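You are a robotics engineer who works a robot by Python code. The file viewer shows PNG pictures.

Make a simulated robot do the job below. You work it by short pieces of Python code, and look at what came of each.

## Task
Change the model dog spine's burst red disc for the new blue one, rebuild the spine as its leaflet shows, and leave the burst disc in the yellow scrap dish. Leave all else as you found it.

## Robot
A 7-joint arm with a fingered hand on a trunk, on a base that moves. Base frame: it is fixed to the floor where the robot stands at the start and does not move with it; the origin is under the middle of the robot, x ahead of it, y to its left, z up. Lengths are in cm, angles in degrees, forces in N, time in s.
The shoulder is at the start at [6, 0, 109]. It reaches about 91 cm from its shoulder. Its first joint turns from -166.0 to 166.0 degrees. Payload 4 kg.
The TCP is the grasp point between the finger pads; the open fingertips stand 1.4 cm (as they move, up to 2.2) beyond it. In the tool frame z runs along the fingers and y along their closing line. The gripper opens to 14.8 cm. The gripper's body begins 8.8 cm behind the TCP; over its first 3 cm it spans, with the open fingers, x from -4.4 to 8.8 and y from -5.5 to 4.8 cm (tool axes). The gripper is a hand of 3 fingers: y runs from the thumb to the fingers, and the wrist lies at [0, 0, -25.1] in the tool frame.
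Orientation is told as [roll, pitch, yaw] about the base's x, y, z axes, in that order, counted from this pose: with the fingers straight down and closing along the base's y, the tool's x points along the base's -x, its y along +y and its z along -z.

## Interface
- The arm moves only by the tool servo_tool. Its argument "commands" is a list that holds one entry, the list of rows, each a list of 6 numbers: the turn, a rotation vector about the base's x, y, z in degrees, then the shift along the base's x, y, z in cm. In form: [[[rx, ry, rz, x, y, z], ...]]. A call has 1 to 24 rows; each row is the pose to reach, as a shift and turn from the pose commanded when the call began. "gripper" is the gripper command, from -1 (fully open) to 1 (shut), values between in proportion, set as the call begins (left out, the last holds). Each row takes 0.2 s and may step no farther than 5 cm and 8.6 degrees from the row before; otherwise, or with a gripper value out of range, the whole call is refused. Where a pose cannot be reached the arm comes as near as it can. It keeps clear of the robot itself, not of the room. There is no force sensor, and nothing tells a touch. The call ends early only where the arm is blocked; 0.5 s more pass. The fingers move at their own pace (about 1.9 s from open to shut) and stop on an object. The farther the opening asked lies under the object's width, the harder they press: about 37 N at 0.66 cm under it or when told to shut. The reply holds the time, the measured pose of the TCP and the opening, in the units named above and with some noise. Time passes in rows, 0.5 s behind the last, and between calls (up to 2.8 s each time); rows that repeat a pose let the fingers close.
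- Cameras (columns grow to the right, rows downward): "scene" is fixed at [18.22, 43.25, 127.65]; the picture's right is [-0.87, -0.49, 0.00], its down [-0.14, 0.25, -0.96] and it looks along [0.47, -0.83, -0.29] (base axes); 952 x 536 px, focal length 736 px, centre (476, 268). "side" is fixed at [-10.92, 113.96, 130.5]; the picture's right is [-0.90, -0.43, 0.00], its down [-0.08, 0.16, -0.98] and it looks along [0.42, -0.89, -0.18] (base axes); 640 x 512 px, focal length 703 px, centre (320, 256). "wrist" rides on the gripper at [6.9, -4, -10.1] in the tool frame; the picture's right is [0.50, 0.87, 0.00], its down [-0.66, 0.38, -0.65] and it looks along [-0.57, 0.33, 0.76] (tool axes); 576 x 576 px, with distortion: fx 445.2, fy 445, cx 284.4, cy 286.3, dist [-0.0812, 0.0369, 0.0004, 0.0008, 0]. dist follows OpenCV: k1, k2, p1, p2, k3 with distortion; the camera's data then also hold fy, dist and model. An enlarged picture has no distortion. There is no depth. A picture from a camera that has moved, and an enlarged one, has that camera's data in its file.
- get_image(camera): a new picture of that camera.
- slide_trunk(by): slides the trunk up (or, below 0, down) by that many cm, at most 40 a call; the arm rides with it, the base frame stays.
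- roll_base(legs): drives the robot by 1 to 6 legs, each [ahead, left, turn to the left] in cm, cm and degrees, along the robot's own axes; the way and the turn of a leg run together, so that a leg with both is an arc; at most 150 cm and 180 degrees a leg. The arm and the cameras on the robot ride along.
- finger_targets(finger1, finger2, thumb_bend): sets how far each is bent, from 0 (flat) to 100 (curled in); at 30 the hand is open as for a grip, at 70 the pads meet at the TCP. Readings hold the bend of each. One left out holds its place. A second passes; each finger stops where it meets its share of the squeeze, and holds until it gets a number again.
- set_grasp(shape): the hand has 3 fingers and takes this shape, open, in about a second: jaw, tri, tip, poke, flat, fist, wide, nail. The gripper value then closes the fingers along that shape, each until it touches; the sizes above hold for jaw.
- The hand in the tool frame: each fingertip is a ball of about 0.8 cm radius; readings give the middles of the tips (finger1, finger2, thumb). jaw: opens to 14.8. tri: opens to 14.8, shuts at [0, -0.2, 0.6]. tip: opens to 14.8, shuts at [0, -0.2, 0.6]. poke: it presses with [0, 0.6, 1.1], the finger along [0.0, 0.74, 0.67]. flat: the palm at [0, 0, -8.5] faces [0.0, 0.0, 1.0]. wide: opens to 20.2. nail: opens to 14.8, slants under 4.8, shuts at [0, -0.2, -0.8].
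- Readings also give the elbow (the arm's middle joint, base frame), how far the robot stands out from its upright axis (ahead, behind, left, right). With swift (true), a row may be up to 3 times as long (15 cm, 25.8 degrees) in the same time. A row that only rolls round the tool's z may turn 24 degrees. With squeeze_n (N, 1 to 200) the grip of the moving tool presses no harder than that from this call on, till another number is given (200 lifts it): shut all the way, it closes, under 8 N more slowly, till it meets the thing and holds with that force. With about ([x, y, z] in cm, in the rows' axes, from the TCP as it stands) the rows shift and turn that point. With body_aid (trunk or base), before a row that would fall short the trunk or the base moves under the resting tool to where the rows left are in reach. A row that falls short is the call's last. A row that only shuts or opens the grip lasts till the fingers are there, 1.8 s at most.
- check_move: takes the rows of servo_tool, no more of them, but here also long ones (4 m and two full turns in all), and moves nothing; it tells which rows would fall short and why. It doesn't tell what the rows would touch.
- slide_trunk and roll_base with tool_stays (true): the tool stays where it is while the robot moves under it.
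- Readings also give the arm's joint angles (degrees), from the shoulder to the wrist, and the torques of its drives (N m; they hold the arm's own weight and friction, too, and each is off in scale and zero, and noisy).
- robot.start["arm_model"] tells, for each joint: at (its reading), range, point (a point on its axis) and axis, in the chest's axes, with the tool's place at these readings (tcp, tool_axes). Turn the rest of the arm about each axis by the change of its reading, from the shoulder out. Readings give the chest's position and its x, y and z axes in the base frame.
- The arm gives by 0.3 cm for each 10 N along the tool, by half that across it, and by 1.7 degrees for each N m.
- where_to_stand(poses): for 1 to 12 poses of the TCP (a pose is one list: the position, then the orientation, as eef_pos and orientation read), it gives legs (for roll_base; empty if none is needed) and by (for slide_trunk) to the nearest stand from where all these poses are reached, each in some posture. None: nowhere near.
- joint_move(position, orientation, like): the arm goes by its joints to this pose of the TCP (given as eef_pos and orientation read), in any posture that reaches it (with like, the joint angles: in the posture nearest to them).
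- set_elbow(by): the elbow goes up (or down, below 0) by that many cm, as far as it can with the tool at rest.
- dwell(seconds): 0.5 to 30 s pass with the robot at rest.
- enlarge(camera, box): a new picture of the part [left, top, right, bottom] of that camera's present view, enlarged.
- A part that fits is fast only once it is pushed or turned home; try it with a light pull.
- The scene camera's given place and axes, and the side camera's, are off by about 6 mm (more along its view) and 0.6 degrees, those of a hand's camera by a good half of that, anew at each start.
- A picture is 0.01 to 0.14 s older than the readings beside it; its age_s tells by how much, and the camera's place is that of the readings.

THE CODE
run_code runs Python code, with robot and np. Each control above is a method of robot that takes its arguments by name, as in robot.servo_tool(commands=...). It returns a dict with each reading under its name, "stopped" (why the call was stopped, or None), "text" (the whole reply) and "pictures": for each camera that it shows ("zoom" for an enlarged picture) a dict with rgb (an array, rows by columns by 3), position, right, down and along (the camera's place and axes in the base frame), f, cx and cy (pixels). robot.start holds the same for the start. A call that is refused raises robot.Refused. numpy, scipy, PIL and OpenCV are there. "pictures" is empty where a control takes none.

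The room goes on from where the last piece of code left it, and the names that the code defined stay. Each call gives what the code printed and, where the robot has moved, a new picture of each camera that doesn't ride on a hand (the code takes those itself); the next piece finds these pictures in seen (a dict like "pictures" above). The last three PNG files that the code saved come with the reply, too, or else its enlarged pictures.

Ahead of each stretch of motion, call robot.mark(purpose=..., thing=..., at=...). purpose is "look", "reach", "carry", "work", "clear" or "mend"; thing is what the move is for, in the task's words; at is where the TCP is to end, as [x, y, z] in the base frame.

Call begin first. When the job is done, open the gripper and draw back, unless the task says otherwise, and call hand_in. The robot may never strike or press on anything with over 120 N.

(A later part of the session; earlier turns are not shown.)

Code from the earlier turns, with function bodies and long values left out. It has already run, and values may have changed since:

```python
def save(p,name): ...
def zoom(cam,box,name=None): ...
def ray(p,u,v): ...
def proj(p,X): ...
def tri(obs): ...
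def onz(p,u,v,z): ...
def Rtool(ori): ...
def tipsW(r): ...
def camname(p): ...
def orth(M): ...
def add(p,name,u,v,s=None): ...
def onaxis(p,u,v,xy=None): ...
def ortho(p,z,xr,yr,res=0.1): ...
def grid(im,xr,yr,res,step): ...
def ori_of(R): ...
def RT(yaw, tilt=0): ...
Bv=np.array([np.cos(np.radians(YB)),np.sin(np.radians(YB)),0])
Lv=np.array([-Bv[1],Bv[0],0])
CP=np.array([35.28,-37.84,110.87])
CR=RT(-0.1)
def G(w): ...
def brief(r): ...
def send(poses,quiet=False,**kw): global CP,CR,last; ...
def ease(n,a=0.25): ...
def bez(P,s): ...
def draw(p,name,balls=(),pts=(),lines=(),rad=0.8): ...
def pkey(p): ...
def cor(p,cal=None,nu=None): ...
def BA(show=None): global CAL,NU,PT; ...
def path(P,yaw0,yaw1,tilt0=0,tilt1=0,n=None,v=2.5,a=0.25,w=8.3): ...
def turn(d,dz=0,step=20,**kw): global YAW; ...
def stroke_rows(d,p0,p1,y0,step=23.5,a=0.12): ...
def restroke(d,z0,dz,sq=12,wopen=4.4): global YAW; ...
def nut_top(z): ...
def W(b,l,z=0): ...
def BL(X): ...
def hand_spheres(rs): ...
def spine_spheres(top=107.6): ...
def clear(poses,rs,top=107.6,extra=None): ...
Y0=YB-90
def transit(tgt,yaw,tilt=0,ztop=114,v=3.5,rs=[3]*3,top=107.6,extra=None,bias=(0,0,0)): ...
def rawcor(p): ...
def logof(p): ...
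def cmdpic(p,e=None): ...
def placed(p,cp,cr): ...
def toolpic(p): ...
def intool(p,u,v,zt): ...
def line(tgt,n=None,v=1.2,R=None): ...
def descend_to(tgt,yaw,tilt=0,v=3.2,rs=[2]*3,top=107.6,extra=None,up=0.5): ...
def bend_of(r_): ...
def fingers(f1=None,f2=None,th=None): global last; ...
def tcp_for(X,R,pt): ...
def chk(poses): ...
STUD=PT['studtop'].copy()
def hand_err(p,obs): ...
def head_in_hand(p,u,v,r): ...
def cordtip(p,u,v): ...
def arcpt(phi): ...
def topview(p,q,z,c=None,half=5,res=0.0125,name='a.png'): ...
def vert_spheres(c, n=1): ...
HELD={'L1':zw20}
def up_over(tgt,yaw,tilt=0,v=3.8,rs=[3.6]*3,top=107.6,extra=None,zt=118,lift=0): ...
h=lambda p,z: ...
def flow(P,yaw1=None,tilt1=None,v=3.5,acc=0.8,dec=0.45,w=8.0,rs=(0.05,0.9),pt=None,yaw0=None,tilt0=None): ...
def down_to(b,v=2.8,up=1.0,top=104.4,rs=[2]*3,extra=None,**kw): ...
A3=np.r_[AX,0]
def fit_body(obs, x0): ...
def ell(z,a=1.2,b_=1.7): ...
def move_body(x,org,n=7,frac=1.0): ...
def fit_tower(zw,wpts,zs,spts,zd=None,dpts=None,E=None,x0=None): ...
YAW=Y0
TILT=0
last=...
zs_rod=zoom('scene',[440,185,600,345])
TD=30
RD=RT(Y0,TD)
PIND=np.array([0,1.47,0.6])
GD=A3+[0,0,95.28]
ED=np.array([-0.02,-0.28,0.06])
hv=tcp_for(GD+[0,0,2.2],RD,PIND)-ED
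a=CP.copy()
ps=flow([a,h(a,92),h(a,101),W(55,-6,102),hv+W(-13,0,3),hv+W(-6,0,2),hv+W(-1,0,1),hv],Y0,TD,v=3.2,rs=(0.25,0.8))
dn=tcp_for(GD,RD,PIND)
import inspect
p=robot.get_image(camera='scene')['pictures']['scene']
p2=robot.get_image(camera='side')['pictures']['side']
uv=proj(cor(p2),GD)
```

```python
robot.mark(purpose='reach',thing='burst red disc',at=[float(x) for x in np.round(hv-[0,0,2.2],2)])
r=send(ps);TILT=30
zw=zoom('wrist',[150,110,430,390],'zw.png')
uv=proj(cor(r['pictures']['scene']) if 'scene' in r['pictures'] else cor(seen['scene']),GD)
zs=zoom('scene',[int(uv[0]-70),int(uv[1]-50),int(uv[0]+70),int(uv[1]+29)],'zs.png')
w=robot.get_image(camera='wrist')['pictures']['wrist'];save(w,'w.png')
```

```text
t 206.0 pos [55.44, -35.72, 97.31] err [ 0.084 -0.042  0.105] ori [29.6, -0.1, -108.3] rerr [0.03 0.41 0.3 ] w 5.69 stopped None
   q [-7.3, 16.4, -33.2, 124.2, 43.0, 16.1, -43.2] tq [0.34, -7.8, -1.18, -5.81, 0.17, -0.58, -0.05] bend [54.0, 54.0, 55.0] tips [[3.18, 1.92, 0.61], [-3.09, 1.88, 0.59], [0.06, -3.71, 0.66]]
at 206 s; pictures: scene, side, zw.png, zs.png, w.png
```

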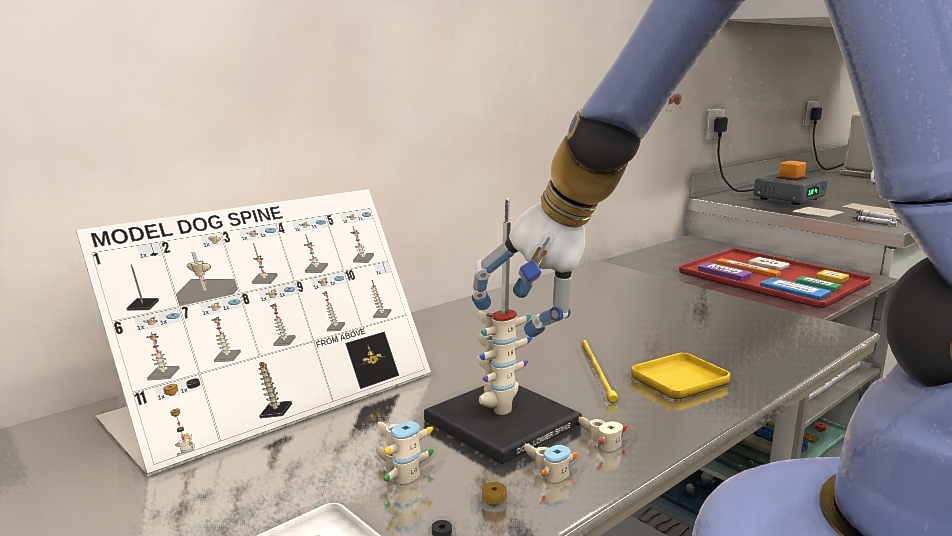

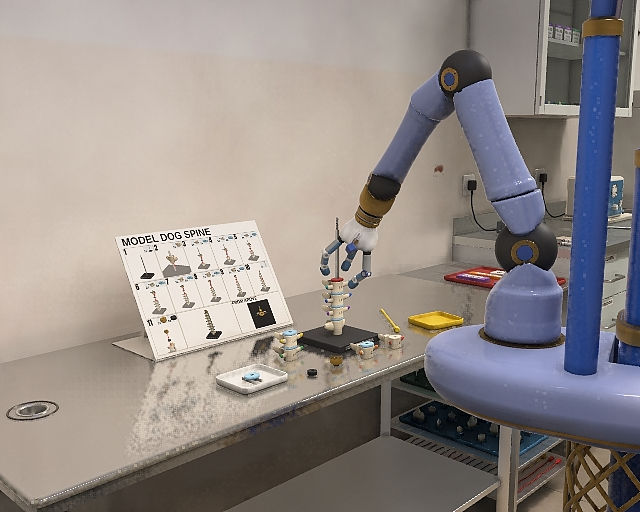

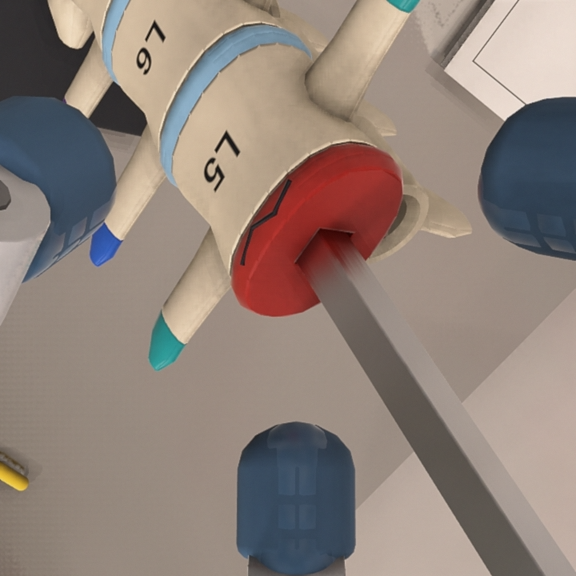

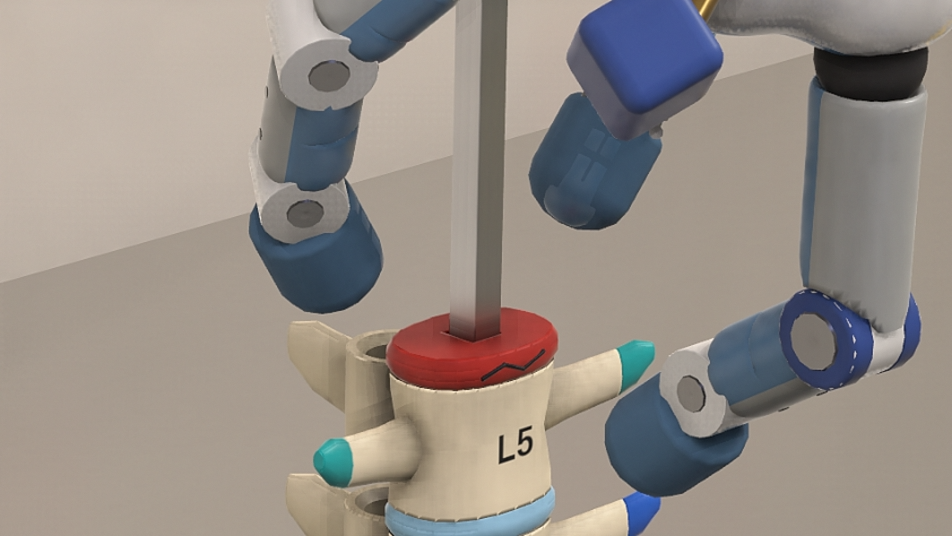

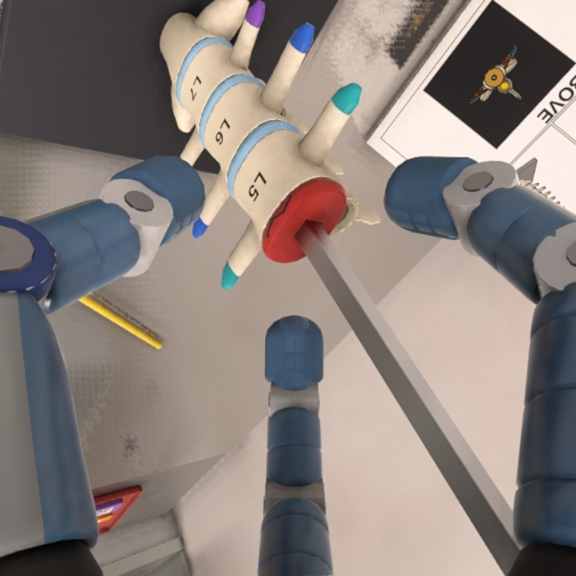

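```python
e=hand_err(zw,[(A3+[0,0,95.4],326,247)]);print('err',e,'BL comps',e@Bv,e@Lv)
print('hole in tool frame via picture', intool(zw,326,247,2.4))
# where the fingers would be
RD=RT(Y0,30)
for E_ in (e,ED):
    print(tcp_for(GD,RD,PIND)-E_)
draw(zs,'zs.png',balls=tipsW(last),pts=[A3+[0,0,95.4]])
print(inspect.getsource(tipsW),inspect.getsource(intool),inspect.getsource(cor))
```

```text
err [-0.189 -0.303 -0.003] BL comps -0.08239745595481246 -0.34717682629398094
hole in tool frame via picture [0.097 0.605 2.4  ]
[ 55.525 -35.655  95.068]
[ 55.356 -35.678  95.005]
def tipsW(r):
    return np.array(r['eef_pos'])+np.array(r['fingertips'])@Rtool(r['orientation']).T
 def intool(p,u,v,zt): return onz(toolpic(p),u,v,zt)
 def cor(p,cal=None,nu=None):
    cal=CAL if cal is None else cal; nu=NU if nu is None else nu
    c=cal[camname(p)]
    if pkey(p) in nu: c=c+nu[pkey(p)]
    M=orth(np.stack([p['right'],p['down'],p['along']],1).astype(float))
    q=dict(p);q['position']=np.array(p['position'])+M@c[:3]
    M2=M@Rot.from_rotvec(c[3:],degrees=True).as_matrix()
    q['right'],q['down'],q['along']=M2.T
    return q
at 206 s; pictures: zs.png
```

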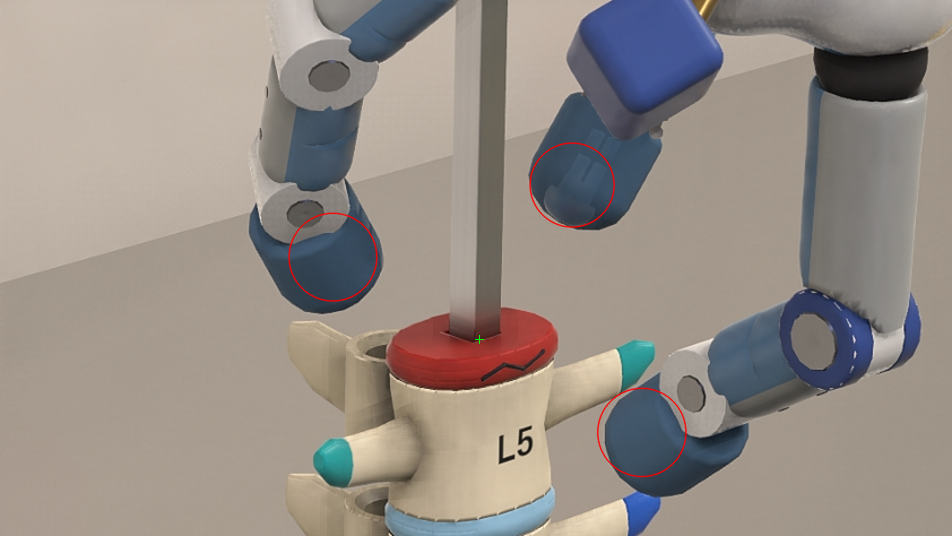

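```python
tg=np.array([55.50,-35.66,95.07])
robot.mark(purpose='reach',thing='burst red disc',at=[float(x) for x in tg])
r=send(line(tg,n=4),squeeze_n=8)
zw=zoom('wrist',[150,110,430,390],'zw.png')
zs=zoom('scene',[int(uv[0]-70),int(uv[1]-50),int(uv[0]+70),int(uv[1]+29)],'zs.png')
uv2=proj(cor(p2),GD)
z2=zoom('side',[int(uv2[0]-40),int(uv2[1]-34),int(uv2[0]+40),int(uv2[1]+30)],'z2.png')
```

```text
t 207.3 pos [55.49, -35.68, 95.01] err [-0.01 -0.02 -0.06] ori [29.8, -0.2, -108.3] rerr [-0.13  0.25  0.3 ] w 5.69 stopped None
   q [-0.5, 18.4, -25.5, 125.2, 50.3, 12.3, -50.7] tq [0.28, -8.22, -1.07, -5.66, 0.17, -0.51, -0.06] bend [54.0, 54.0, 55.0] tips [[3.18, 1.92, 0.61], [-3.09, 1.88, 0.59], [0.06, -3.71, 0.66]]
at 207 s; pictures: scene, side, zw.png, zs.png, z2.png
```

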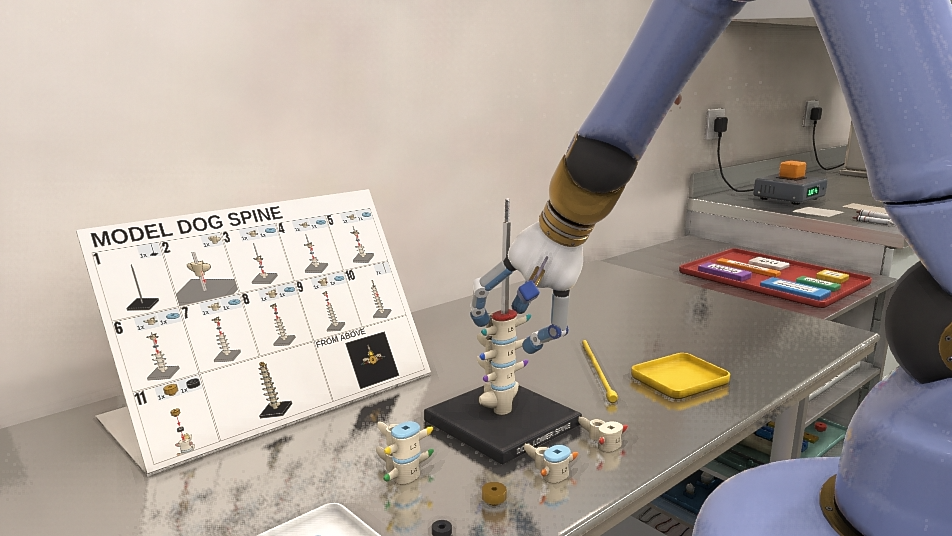

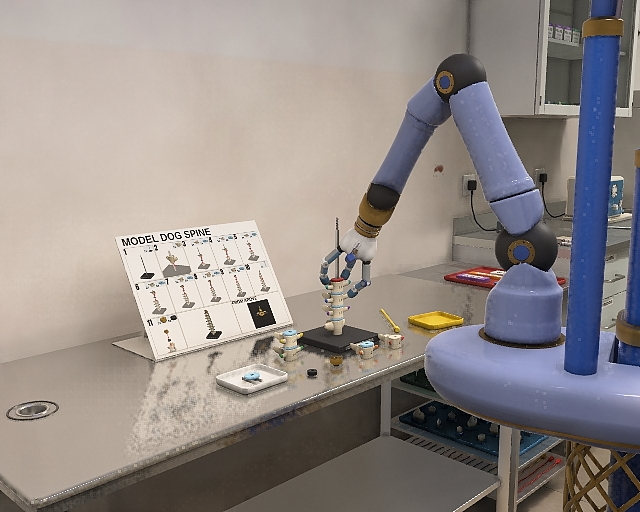

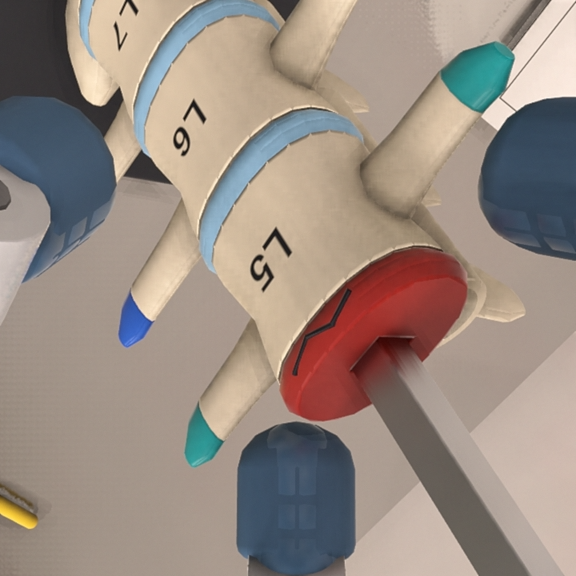

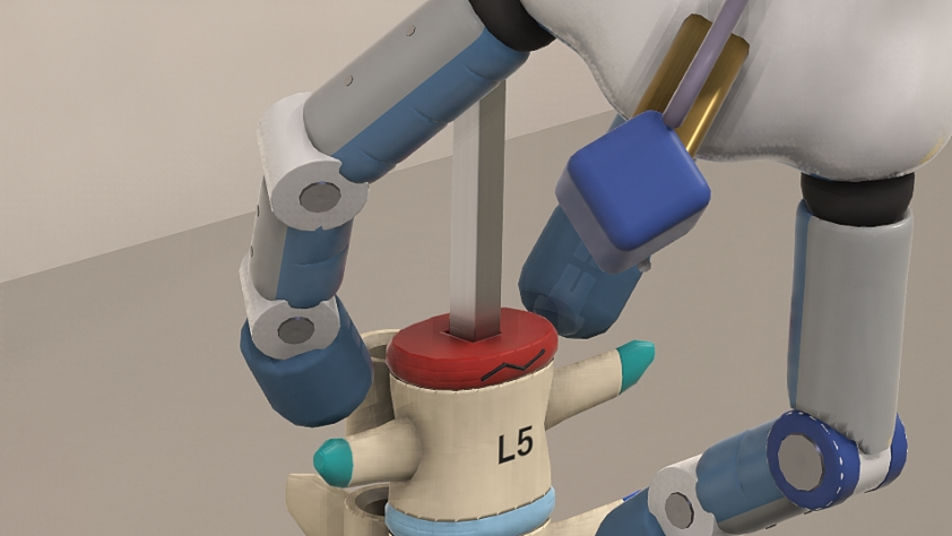

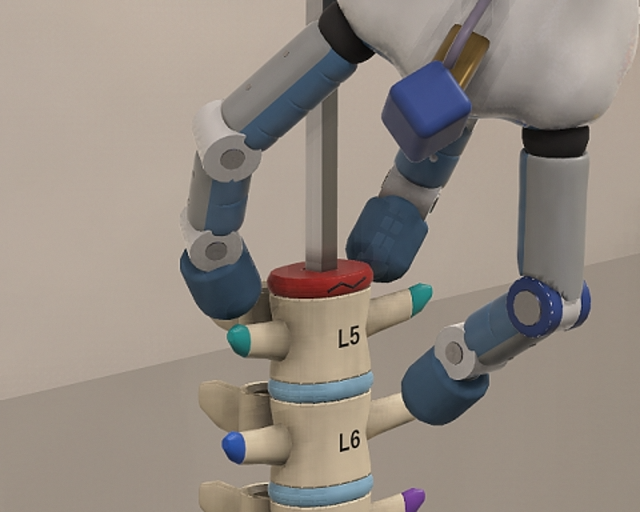

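```python
for zt in (0.2,0.35,0.5,0.65):
    X=intool(zw,382,355,zt);print(zt,X,'rel. to pinch (b,l,z)',[round(float(v),2) for v in ((CR@(X-PIND))@Bv,(CR@(X-PIND))@Lv,(CR@(X-PIND))[2])])
e=hand_err(zw,[(A3+[0.07,0.04,95.43],382,355)]);print(e)
P=CP+e+CR@PIND-(A3+[0.07,0.04,0]);print('pinch pt rel axis',P@Bv,P@Lv,P[2])
T=CP+e+np.array(last['fingertips'])@CR.T
draw(zs,'zs.png',balls=T,pts=[A3+[0.07,0.04,95.43]]);draw(z2,'z2.png',balls=T,pts=[A3+[0.07,0.04,95.43]])
```

```text
0.2 [0.1   1.479 0.2  ] rel. to pinch (b,l,z) [-0.19, 0.1, 0.35]
0.35 [0.    1.562 0.35 ] rel. to pinch (b,l,z) [-0.05, 0.0, 0.26]
0.5 [-0.099  1.645  0.5  ] rel. to pinch (b,l,z) [0.1, -0.1, 0.17]
0.65 [-0.198  1.727  0.65 ] rel. to pinch (b,l,z) [0.25, -0.2, 0.09]
[-0.085 -0.215 -0.078]
pinch pt rel axis -0.004959461173077385 0.043498297178080396 95.20785825185489
at 207 s; pictures: zs.png, z2.png
```

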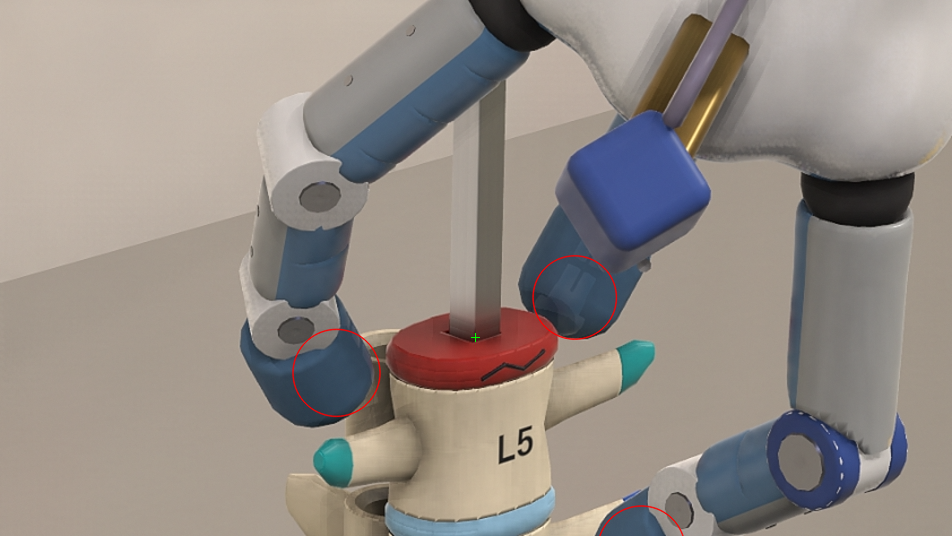

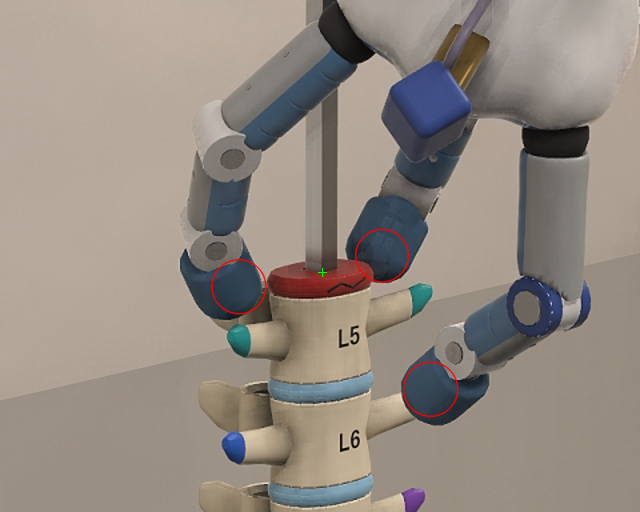

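```python
r=fingers(60.0,60.0)
zw=zoom('wrist',[170,150,450,430],'zw.png')
zs=zoom('scene',[int(uv[0]-70),int(uv[1]-50),int(uv[0]+70),int(uv[1]+29)],'zs.png')
z2=zoom('side',[int(uv2[0]-40),int(uv2[1]-34),int(uv2[0]+40),int(uv2[1]+30)],'z2.png')
```

```text
t 208.6 pos [55.51, -35.8, 95.18] err [ 0.01 -0.14  0.11] ori [29.8, -0.2, -108.4] rerr [-0.13  0.25  0.2 ] w 4.19 stopped None
   q [-0.4, 18.4, -25.5, 125.3, 50.4, 12.3, -50.7] tq [-0.38, -7.57, -0.29, -4.81, 0.1, 0.42, -0.06] bend [59.0, 59.0, 55.0] tips [[2.39, 1.44, 0.73], [-2.47, 1.39, 0.69], [0.06, -3.71, 0.66]]
at 209 s; pictures: scene, side, zw.png, zs.png, z2.png
```

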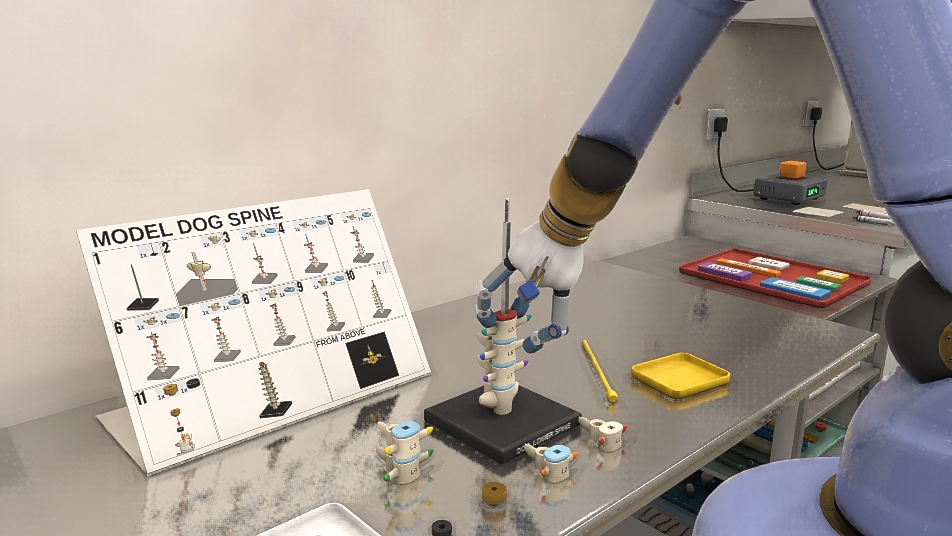

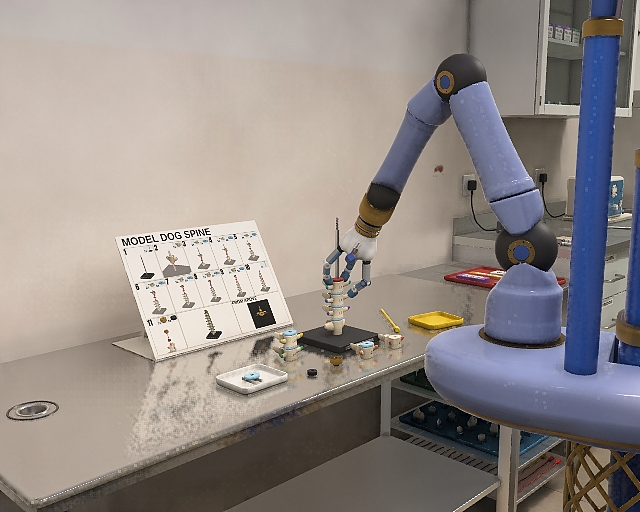

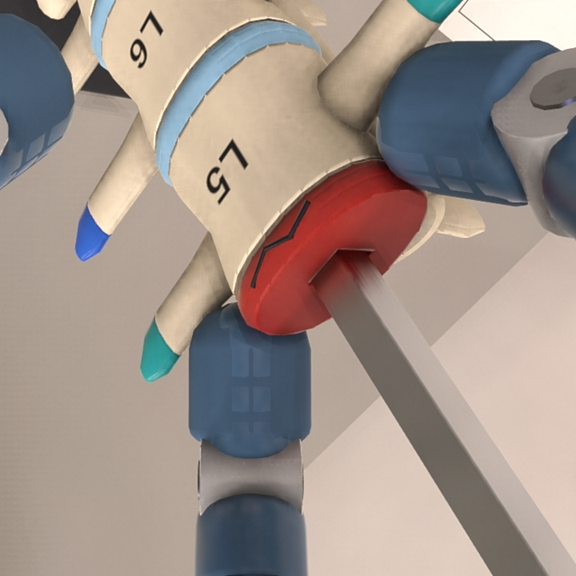

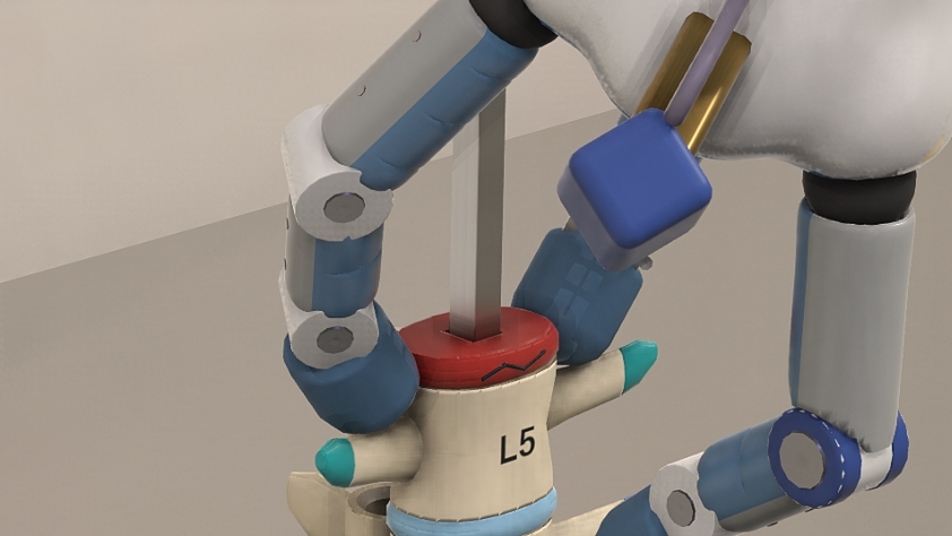

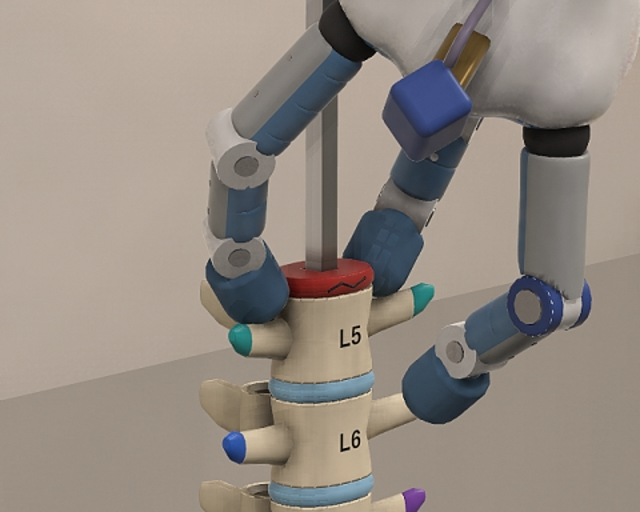

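```python
robot.mark(purpose='carry',thing='burst red disc',at=[float(x) for x in W(56.5,-45.3,82.5)])
r=send(line(CP+[0,0,1.2],n=3))
zw=zoom('wrist',[170,150,450,430],'zw.png')
zs=zoom('scene',[int(uv[0]-70),int(uv[1]-50),int(uv[0]+70),int(uv[1]+29)],'zs.png')
z2=zoom('side',[int(uv2[0]-40),int(uv2[1]-34),int(uv2[0]+40),int(uv2[1]+30)],'z2.png')
```

```text
t 209.6 pos [55.53, -35.7, 96.38] err [ 0.03 -0.04  0.11] ori [29.8, -0.2, -108.4] rerr [-0.13  0.25  0.2 ] w 4.09 stopped None
   q [-4.3, 17.3, -29.8, 124.6, 46.1, 14.4, -46.2] tq [-1.03, -8.14, -0.79, -6.14, 0.07, -0.18, -0.01] bend [60.0, 59.0, 55.0] tips [[2.31, 1.41, 0.6], [-2.47, 1.41, 0.62], [0.06, -3.71, 0.66]]
at 210 s; pictures: scene, side, zw.png, zs.png, z2.png
```

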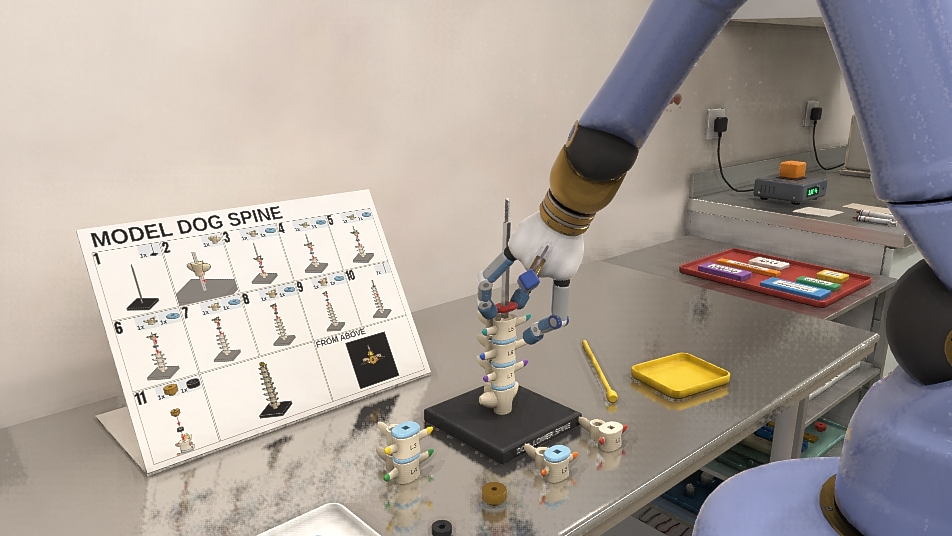

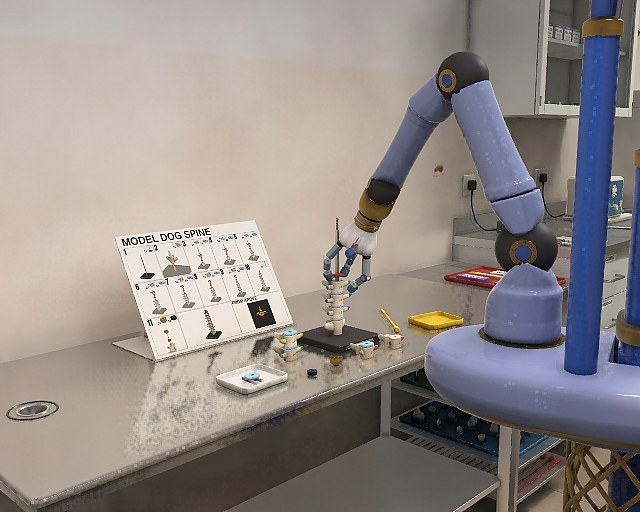

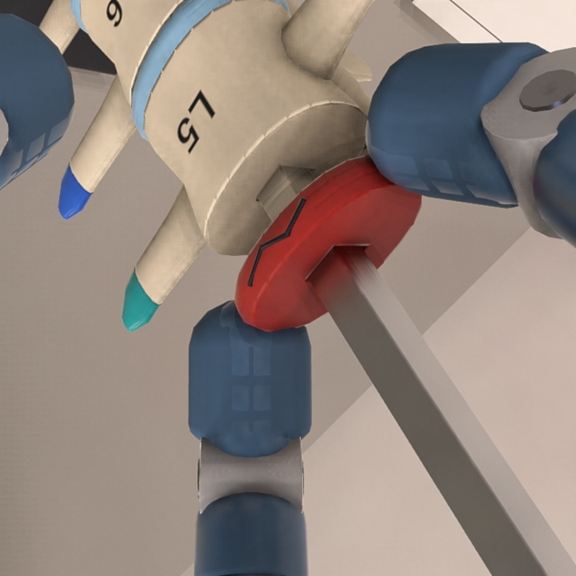

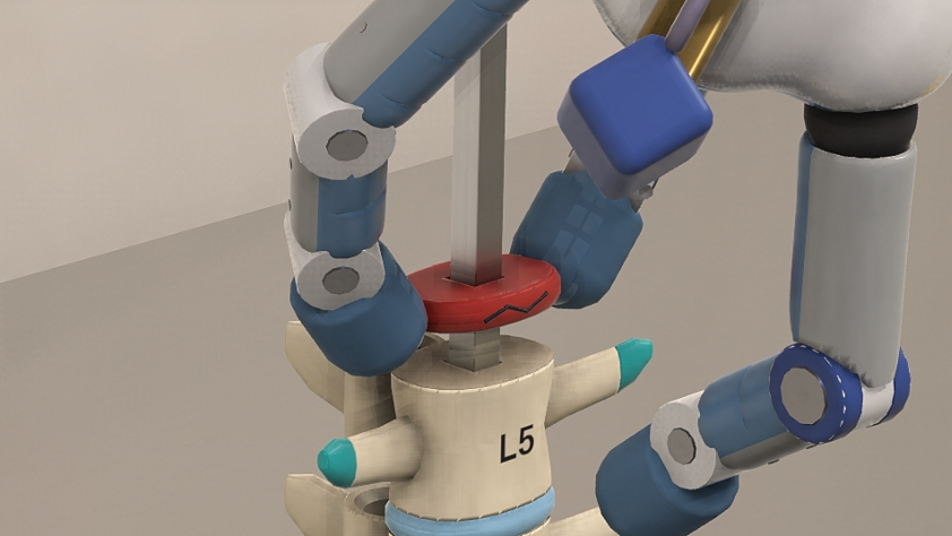

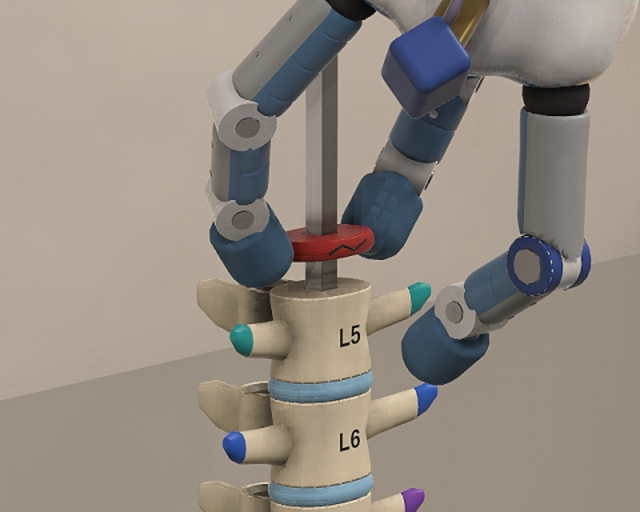

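```python
HELD['red']=zw
tg=CP+[0,0,8.3]+0.04*Lv
ps=line(tg,v=1.6);print(len(ps));
r=send(ps)
zw=zoom('wrist',[170,150,450,430],'zw.png')
uv3=proj(cor(p),A3+[0,0,105]);uv4=proj(cor(p2),A3+[0,0,105])
zs=zoom('scene',[int(uv3[0]-70),int(uv3[1]-50),int(uv3[0]+70),int(uv3[1]+29)],'zs.png')
z2=zoom('side',[int(uv4[0]-40),int(uv4[1]-34),int(uv4[0]+40),int(uv4[1]+30)],'z2.png')
```

```text
7
t 211.2 pos [55.41, -35.71, 104.55] err [-0.103 -0.088 -0.02 ] ori [29.8, -0.2, -108.4] rerr [-0.13  0.25  0.2 ] w 4.14 stopped None
   q [-24.4, 9.7, -50.6, 118.8, 23.0, 26.8, -23.6] tq [-0.26, -5.58, -0.19, -8.11, 0.35, -0.38, -0.01] bend [59.0, 59.0, 55.0] tips [[2.31, 1.41, 0.6], [-2.47, 1.41, 0.62], [0.06, -3.71, 0.66]]
at 211 s; pictures: scene, side, zw.png, zs.png, z2.png
```

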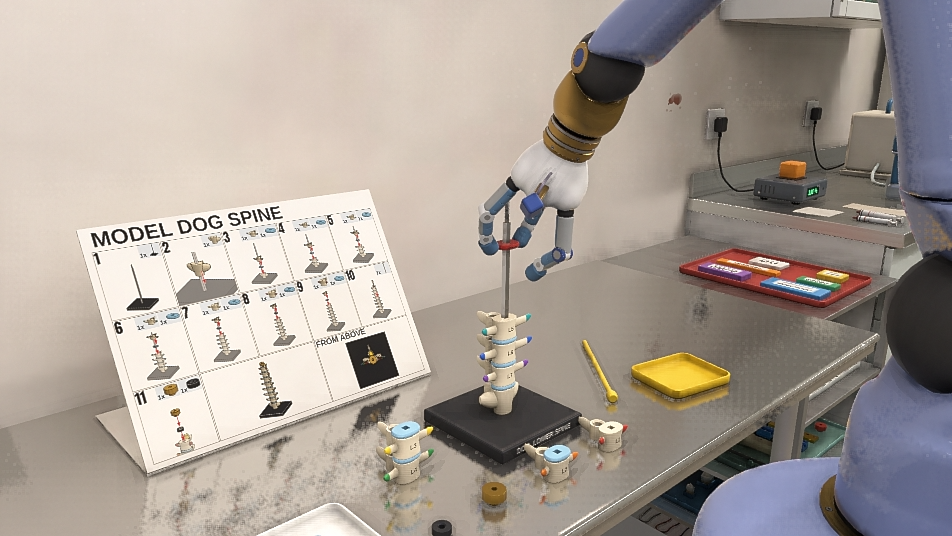

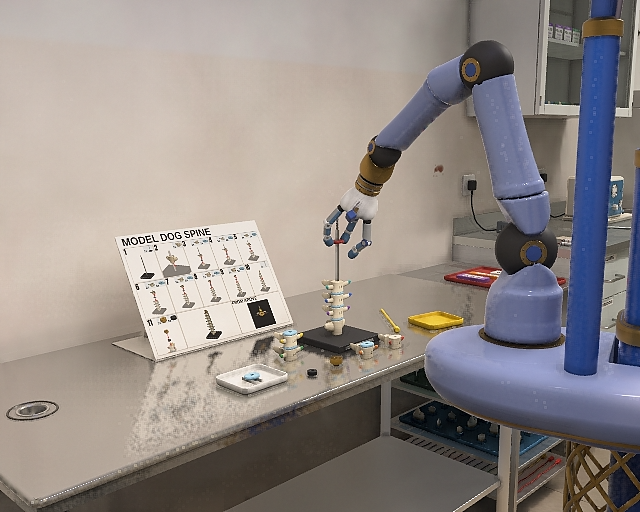

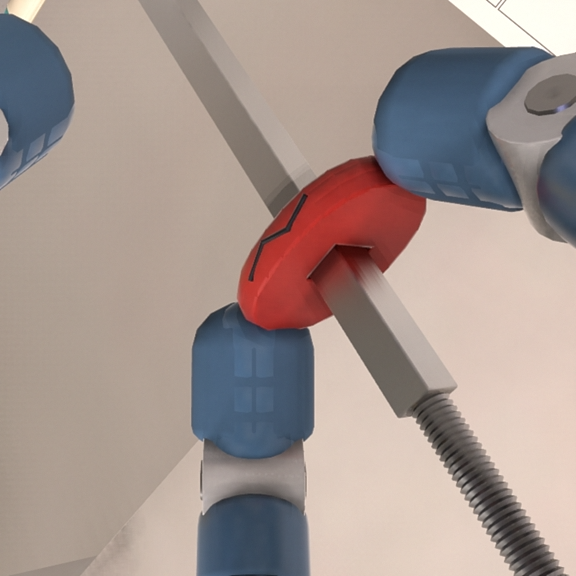

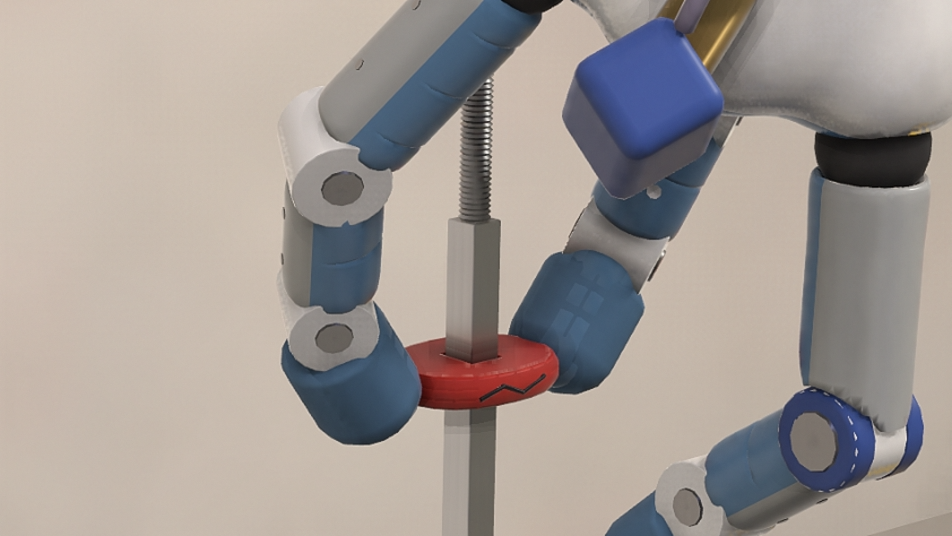

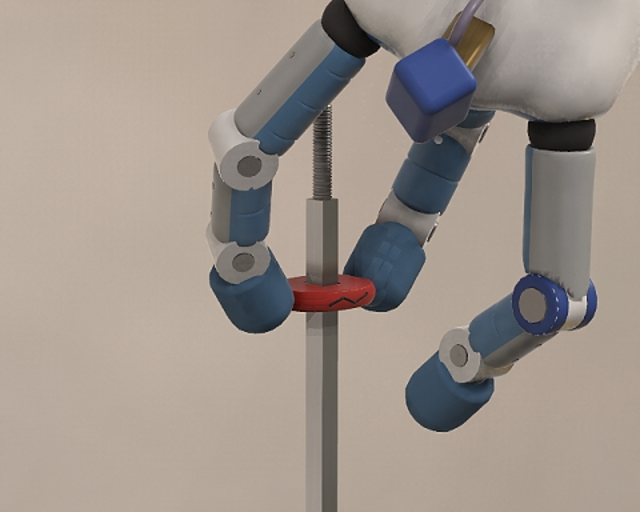

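```python
tg=CP+[0,0,4.6]
r=send(line(tg,v=1.6))
zw=zoom('wrist',[170,150,450,430],'zw.png')
uv3=proj(cor(p),A3+[0,0,109.5]);uv4=proj(cor(p2),A3+[0,0,109.5])
zs=zoom('scene',[int(uv3[0]-70),int(uv3[1]-50),int(uv3[0]+70),int(uv3[1]+29)],'zs.png')
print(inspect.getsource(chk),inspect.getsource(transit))
```

```text
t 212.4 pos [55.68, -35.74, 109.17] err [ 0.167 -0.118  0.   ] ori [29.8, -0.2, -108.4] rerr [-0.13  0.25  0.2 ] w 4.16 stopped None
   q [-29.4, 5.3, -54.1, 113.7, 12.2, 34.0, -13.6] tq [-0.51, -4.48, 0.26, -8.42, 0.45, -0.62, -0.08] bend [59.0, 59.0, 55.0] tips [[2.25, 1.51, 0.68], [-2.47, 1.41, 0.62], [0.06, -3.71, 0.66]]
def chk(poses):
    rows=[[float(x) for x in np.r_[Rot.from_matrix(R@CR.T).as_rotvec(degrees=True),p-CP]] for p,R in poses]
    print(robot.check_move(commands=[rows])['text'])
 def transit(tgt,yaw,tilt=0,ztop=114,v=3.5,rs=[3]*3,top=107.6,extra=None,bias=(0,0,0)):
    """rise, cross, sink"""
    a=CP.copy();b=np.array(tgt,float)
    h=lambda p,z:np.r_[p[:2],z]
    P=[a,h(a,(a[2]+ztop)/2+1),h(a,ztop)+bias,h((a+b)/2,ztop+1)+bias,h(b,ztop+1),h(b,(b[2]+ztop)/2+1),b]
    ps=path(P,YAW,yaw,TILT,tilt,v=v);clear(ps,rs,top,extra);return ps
at 212 s; pictures: scene, side, zw.png, zs.png
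```

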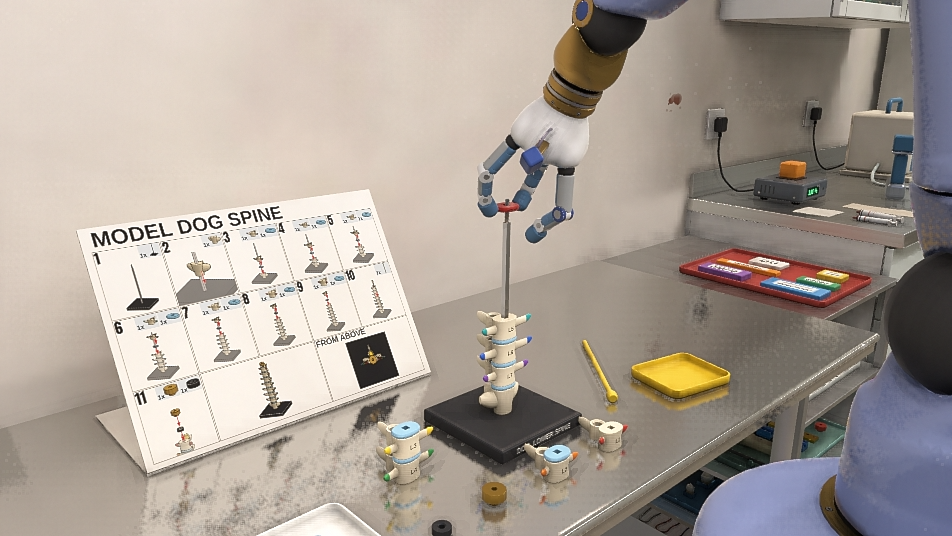

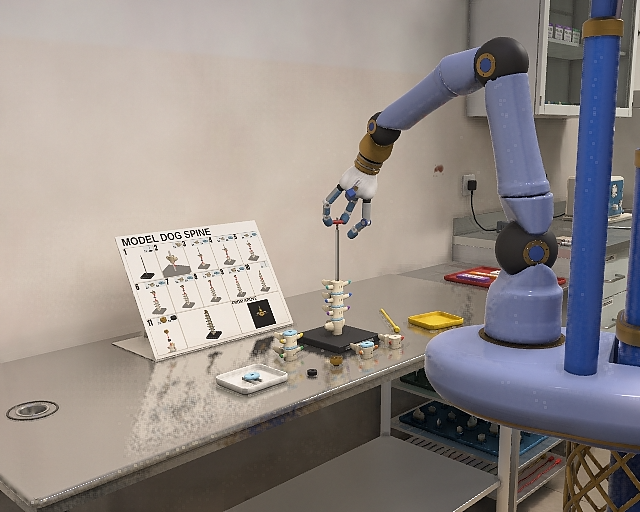

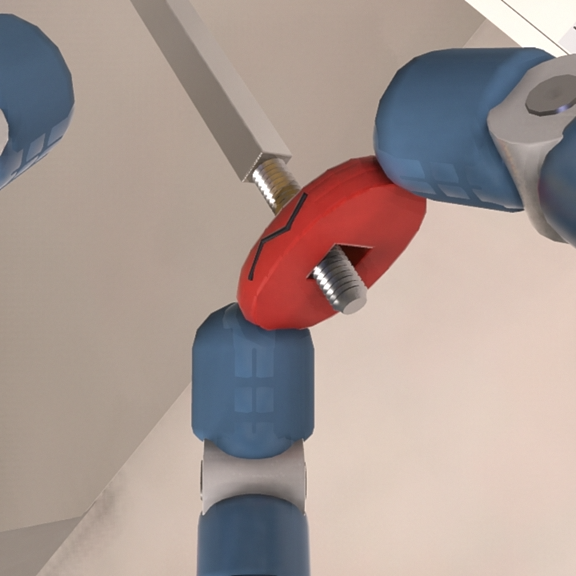

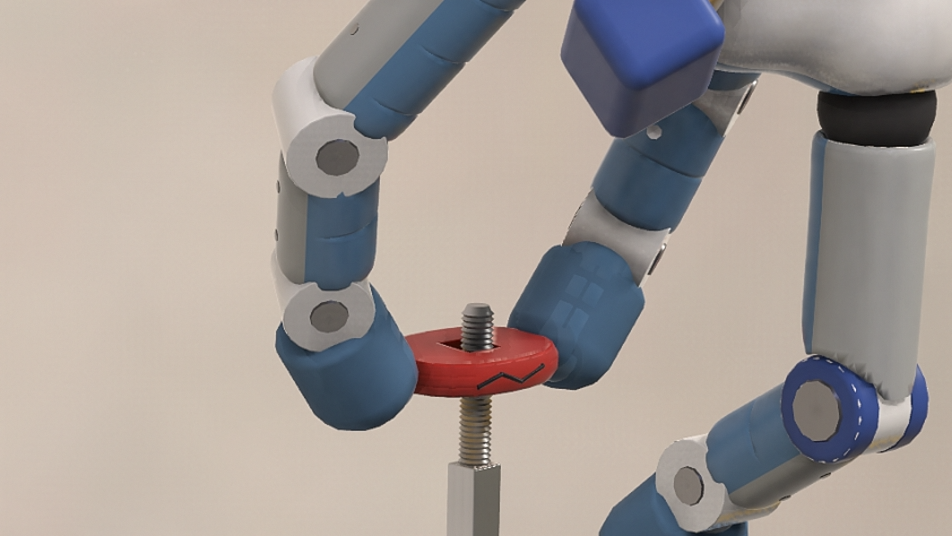

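```python
Xd=W(56.5,-45.3,80.5)
a=proj(cor(p),Xd);b_=proj(cor(p2),Xd);print(a,b_)
zd=zoom('scene',[int(a[0]-80),int(a[1]-45),int(a[0]+80),int(a[1]+45)],'zd.png')
zd2=zoom('side',[int(b_[0]-45),int(b_[1]-36),int(b_[0]+45),int(b_[1]+36)],'zd2.png')
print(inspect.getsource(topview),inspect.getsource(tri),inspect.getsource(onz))
```

```text
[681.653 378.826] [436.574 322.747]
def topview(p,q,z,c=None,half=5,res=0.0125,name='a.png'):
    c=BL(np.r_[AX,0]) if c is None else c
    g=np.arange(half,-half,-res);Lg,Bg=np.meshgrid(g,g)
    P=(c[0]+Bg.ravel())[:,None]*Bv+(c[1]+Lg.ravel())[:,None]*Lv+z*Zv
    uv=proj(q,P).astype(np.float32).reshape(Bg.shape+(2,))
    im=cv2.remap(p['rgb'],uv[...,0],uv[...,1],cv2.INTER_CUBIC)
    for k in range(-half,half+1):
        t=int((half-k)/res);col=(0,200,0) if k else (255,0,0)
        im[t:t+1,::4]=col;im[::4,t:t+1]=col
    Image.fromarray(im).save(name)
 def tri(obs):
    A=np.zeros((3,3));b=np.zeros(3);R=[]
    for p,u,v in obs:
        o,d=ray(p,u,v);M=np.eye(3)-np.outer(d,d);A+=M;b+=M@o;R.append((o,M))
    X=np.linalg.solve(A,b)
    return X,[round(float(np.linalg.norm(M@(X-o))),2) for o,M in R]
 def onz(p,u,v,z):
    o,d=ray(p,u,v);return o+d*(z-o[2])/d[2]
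at 212 s; pictures: zd.png, zd2.png
```

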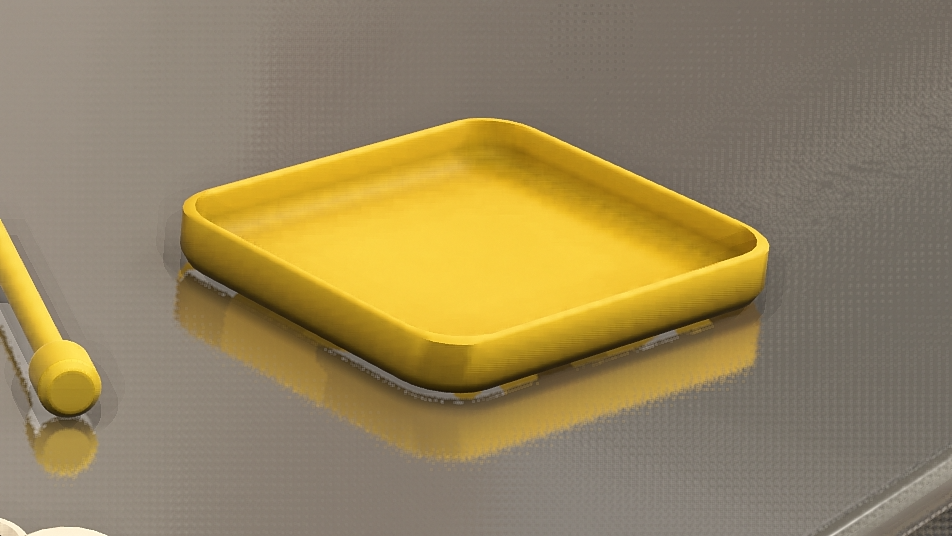

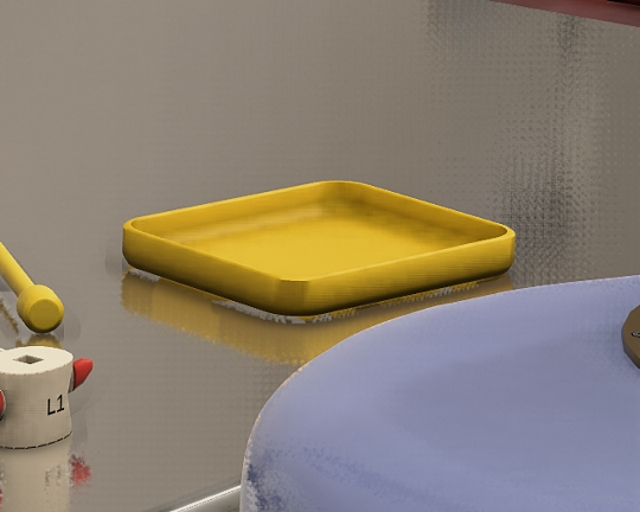

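```python
q=cor(zd)
# near corner: bottom on table and rim above it
Xb=onz(q,463,393,80.0);o,d=ray(q,463,344);t=((Xb-o)[:2]@d[:2])/(d[:2]@d[:2]);print('rim z',(o+t*d)[2],BL(Xb))
topview(zd,q,81.4,c=np.array([56.5,-45.3]),half=9,res=0.025,name='a.png')
topview(zd2,cor(zd2),81.4,c=np.array([56.5,-45.3]),half=9,res=0.025,name='b.png')
```

```text
rim z 81.27491946750973 [ 53.623 -40.044  80.   ]
at 212 s; pictures: a.png, b.png
```

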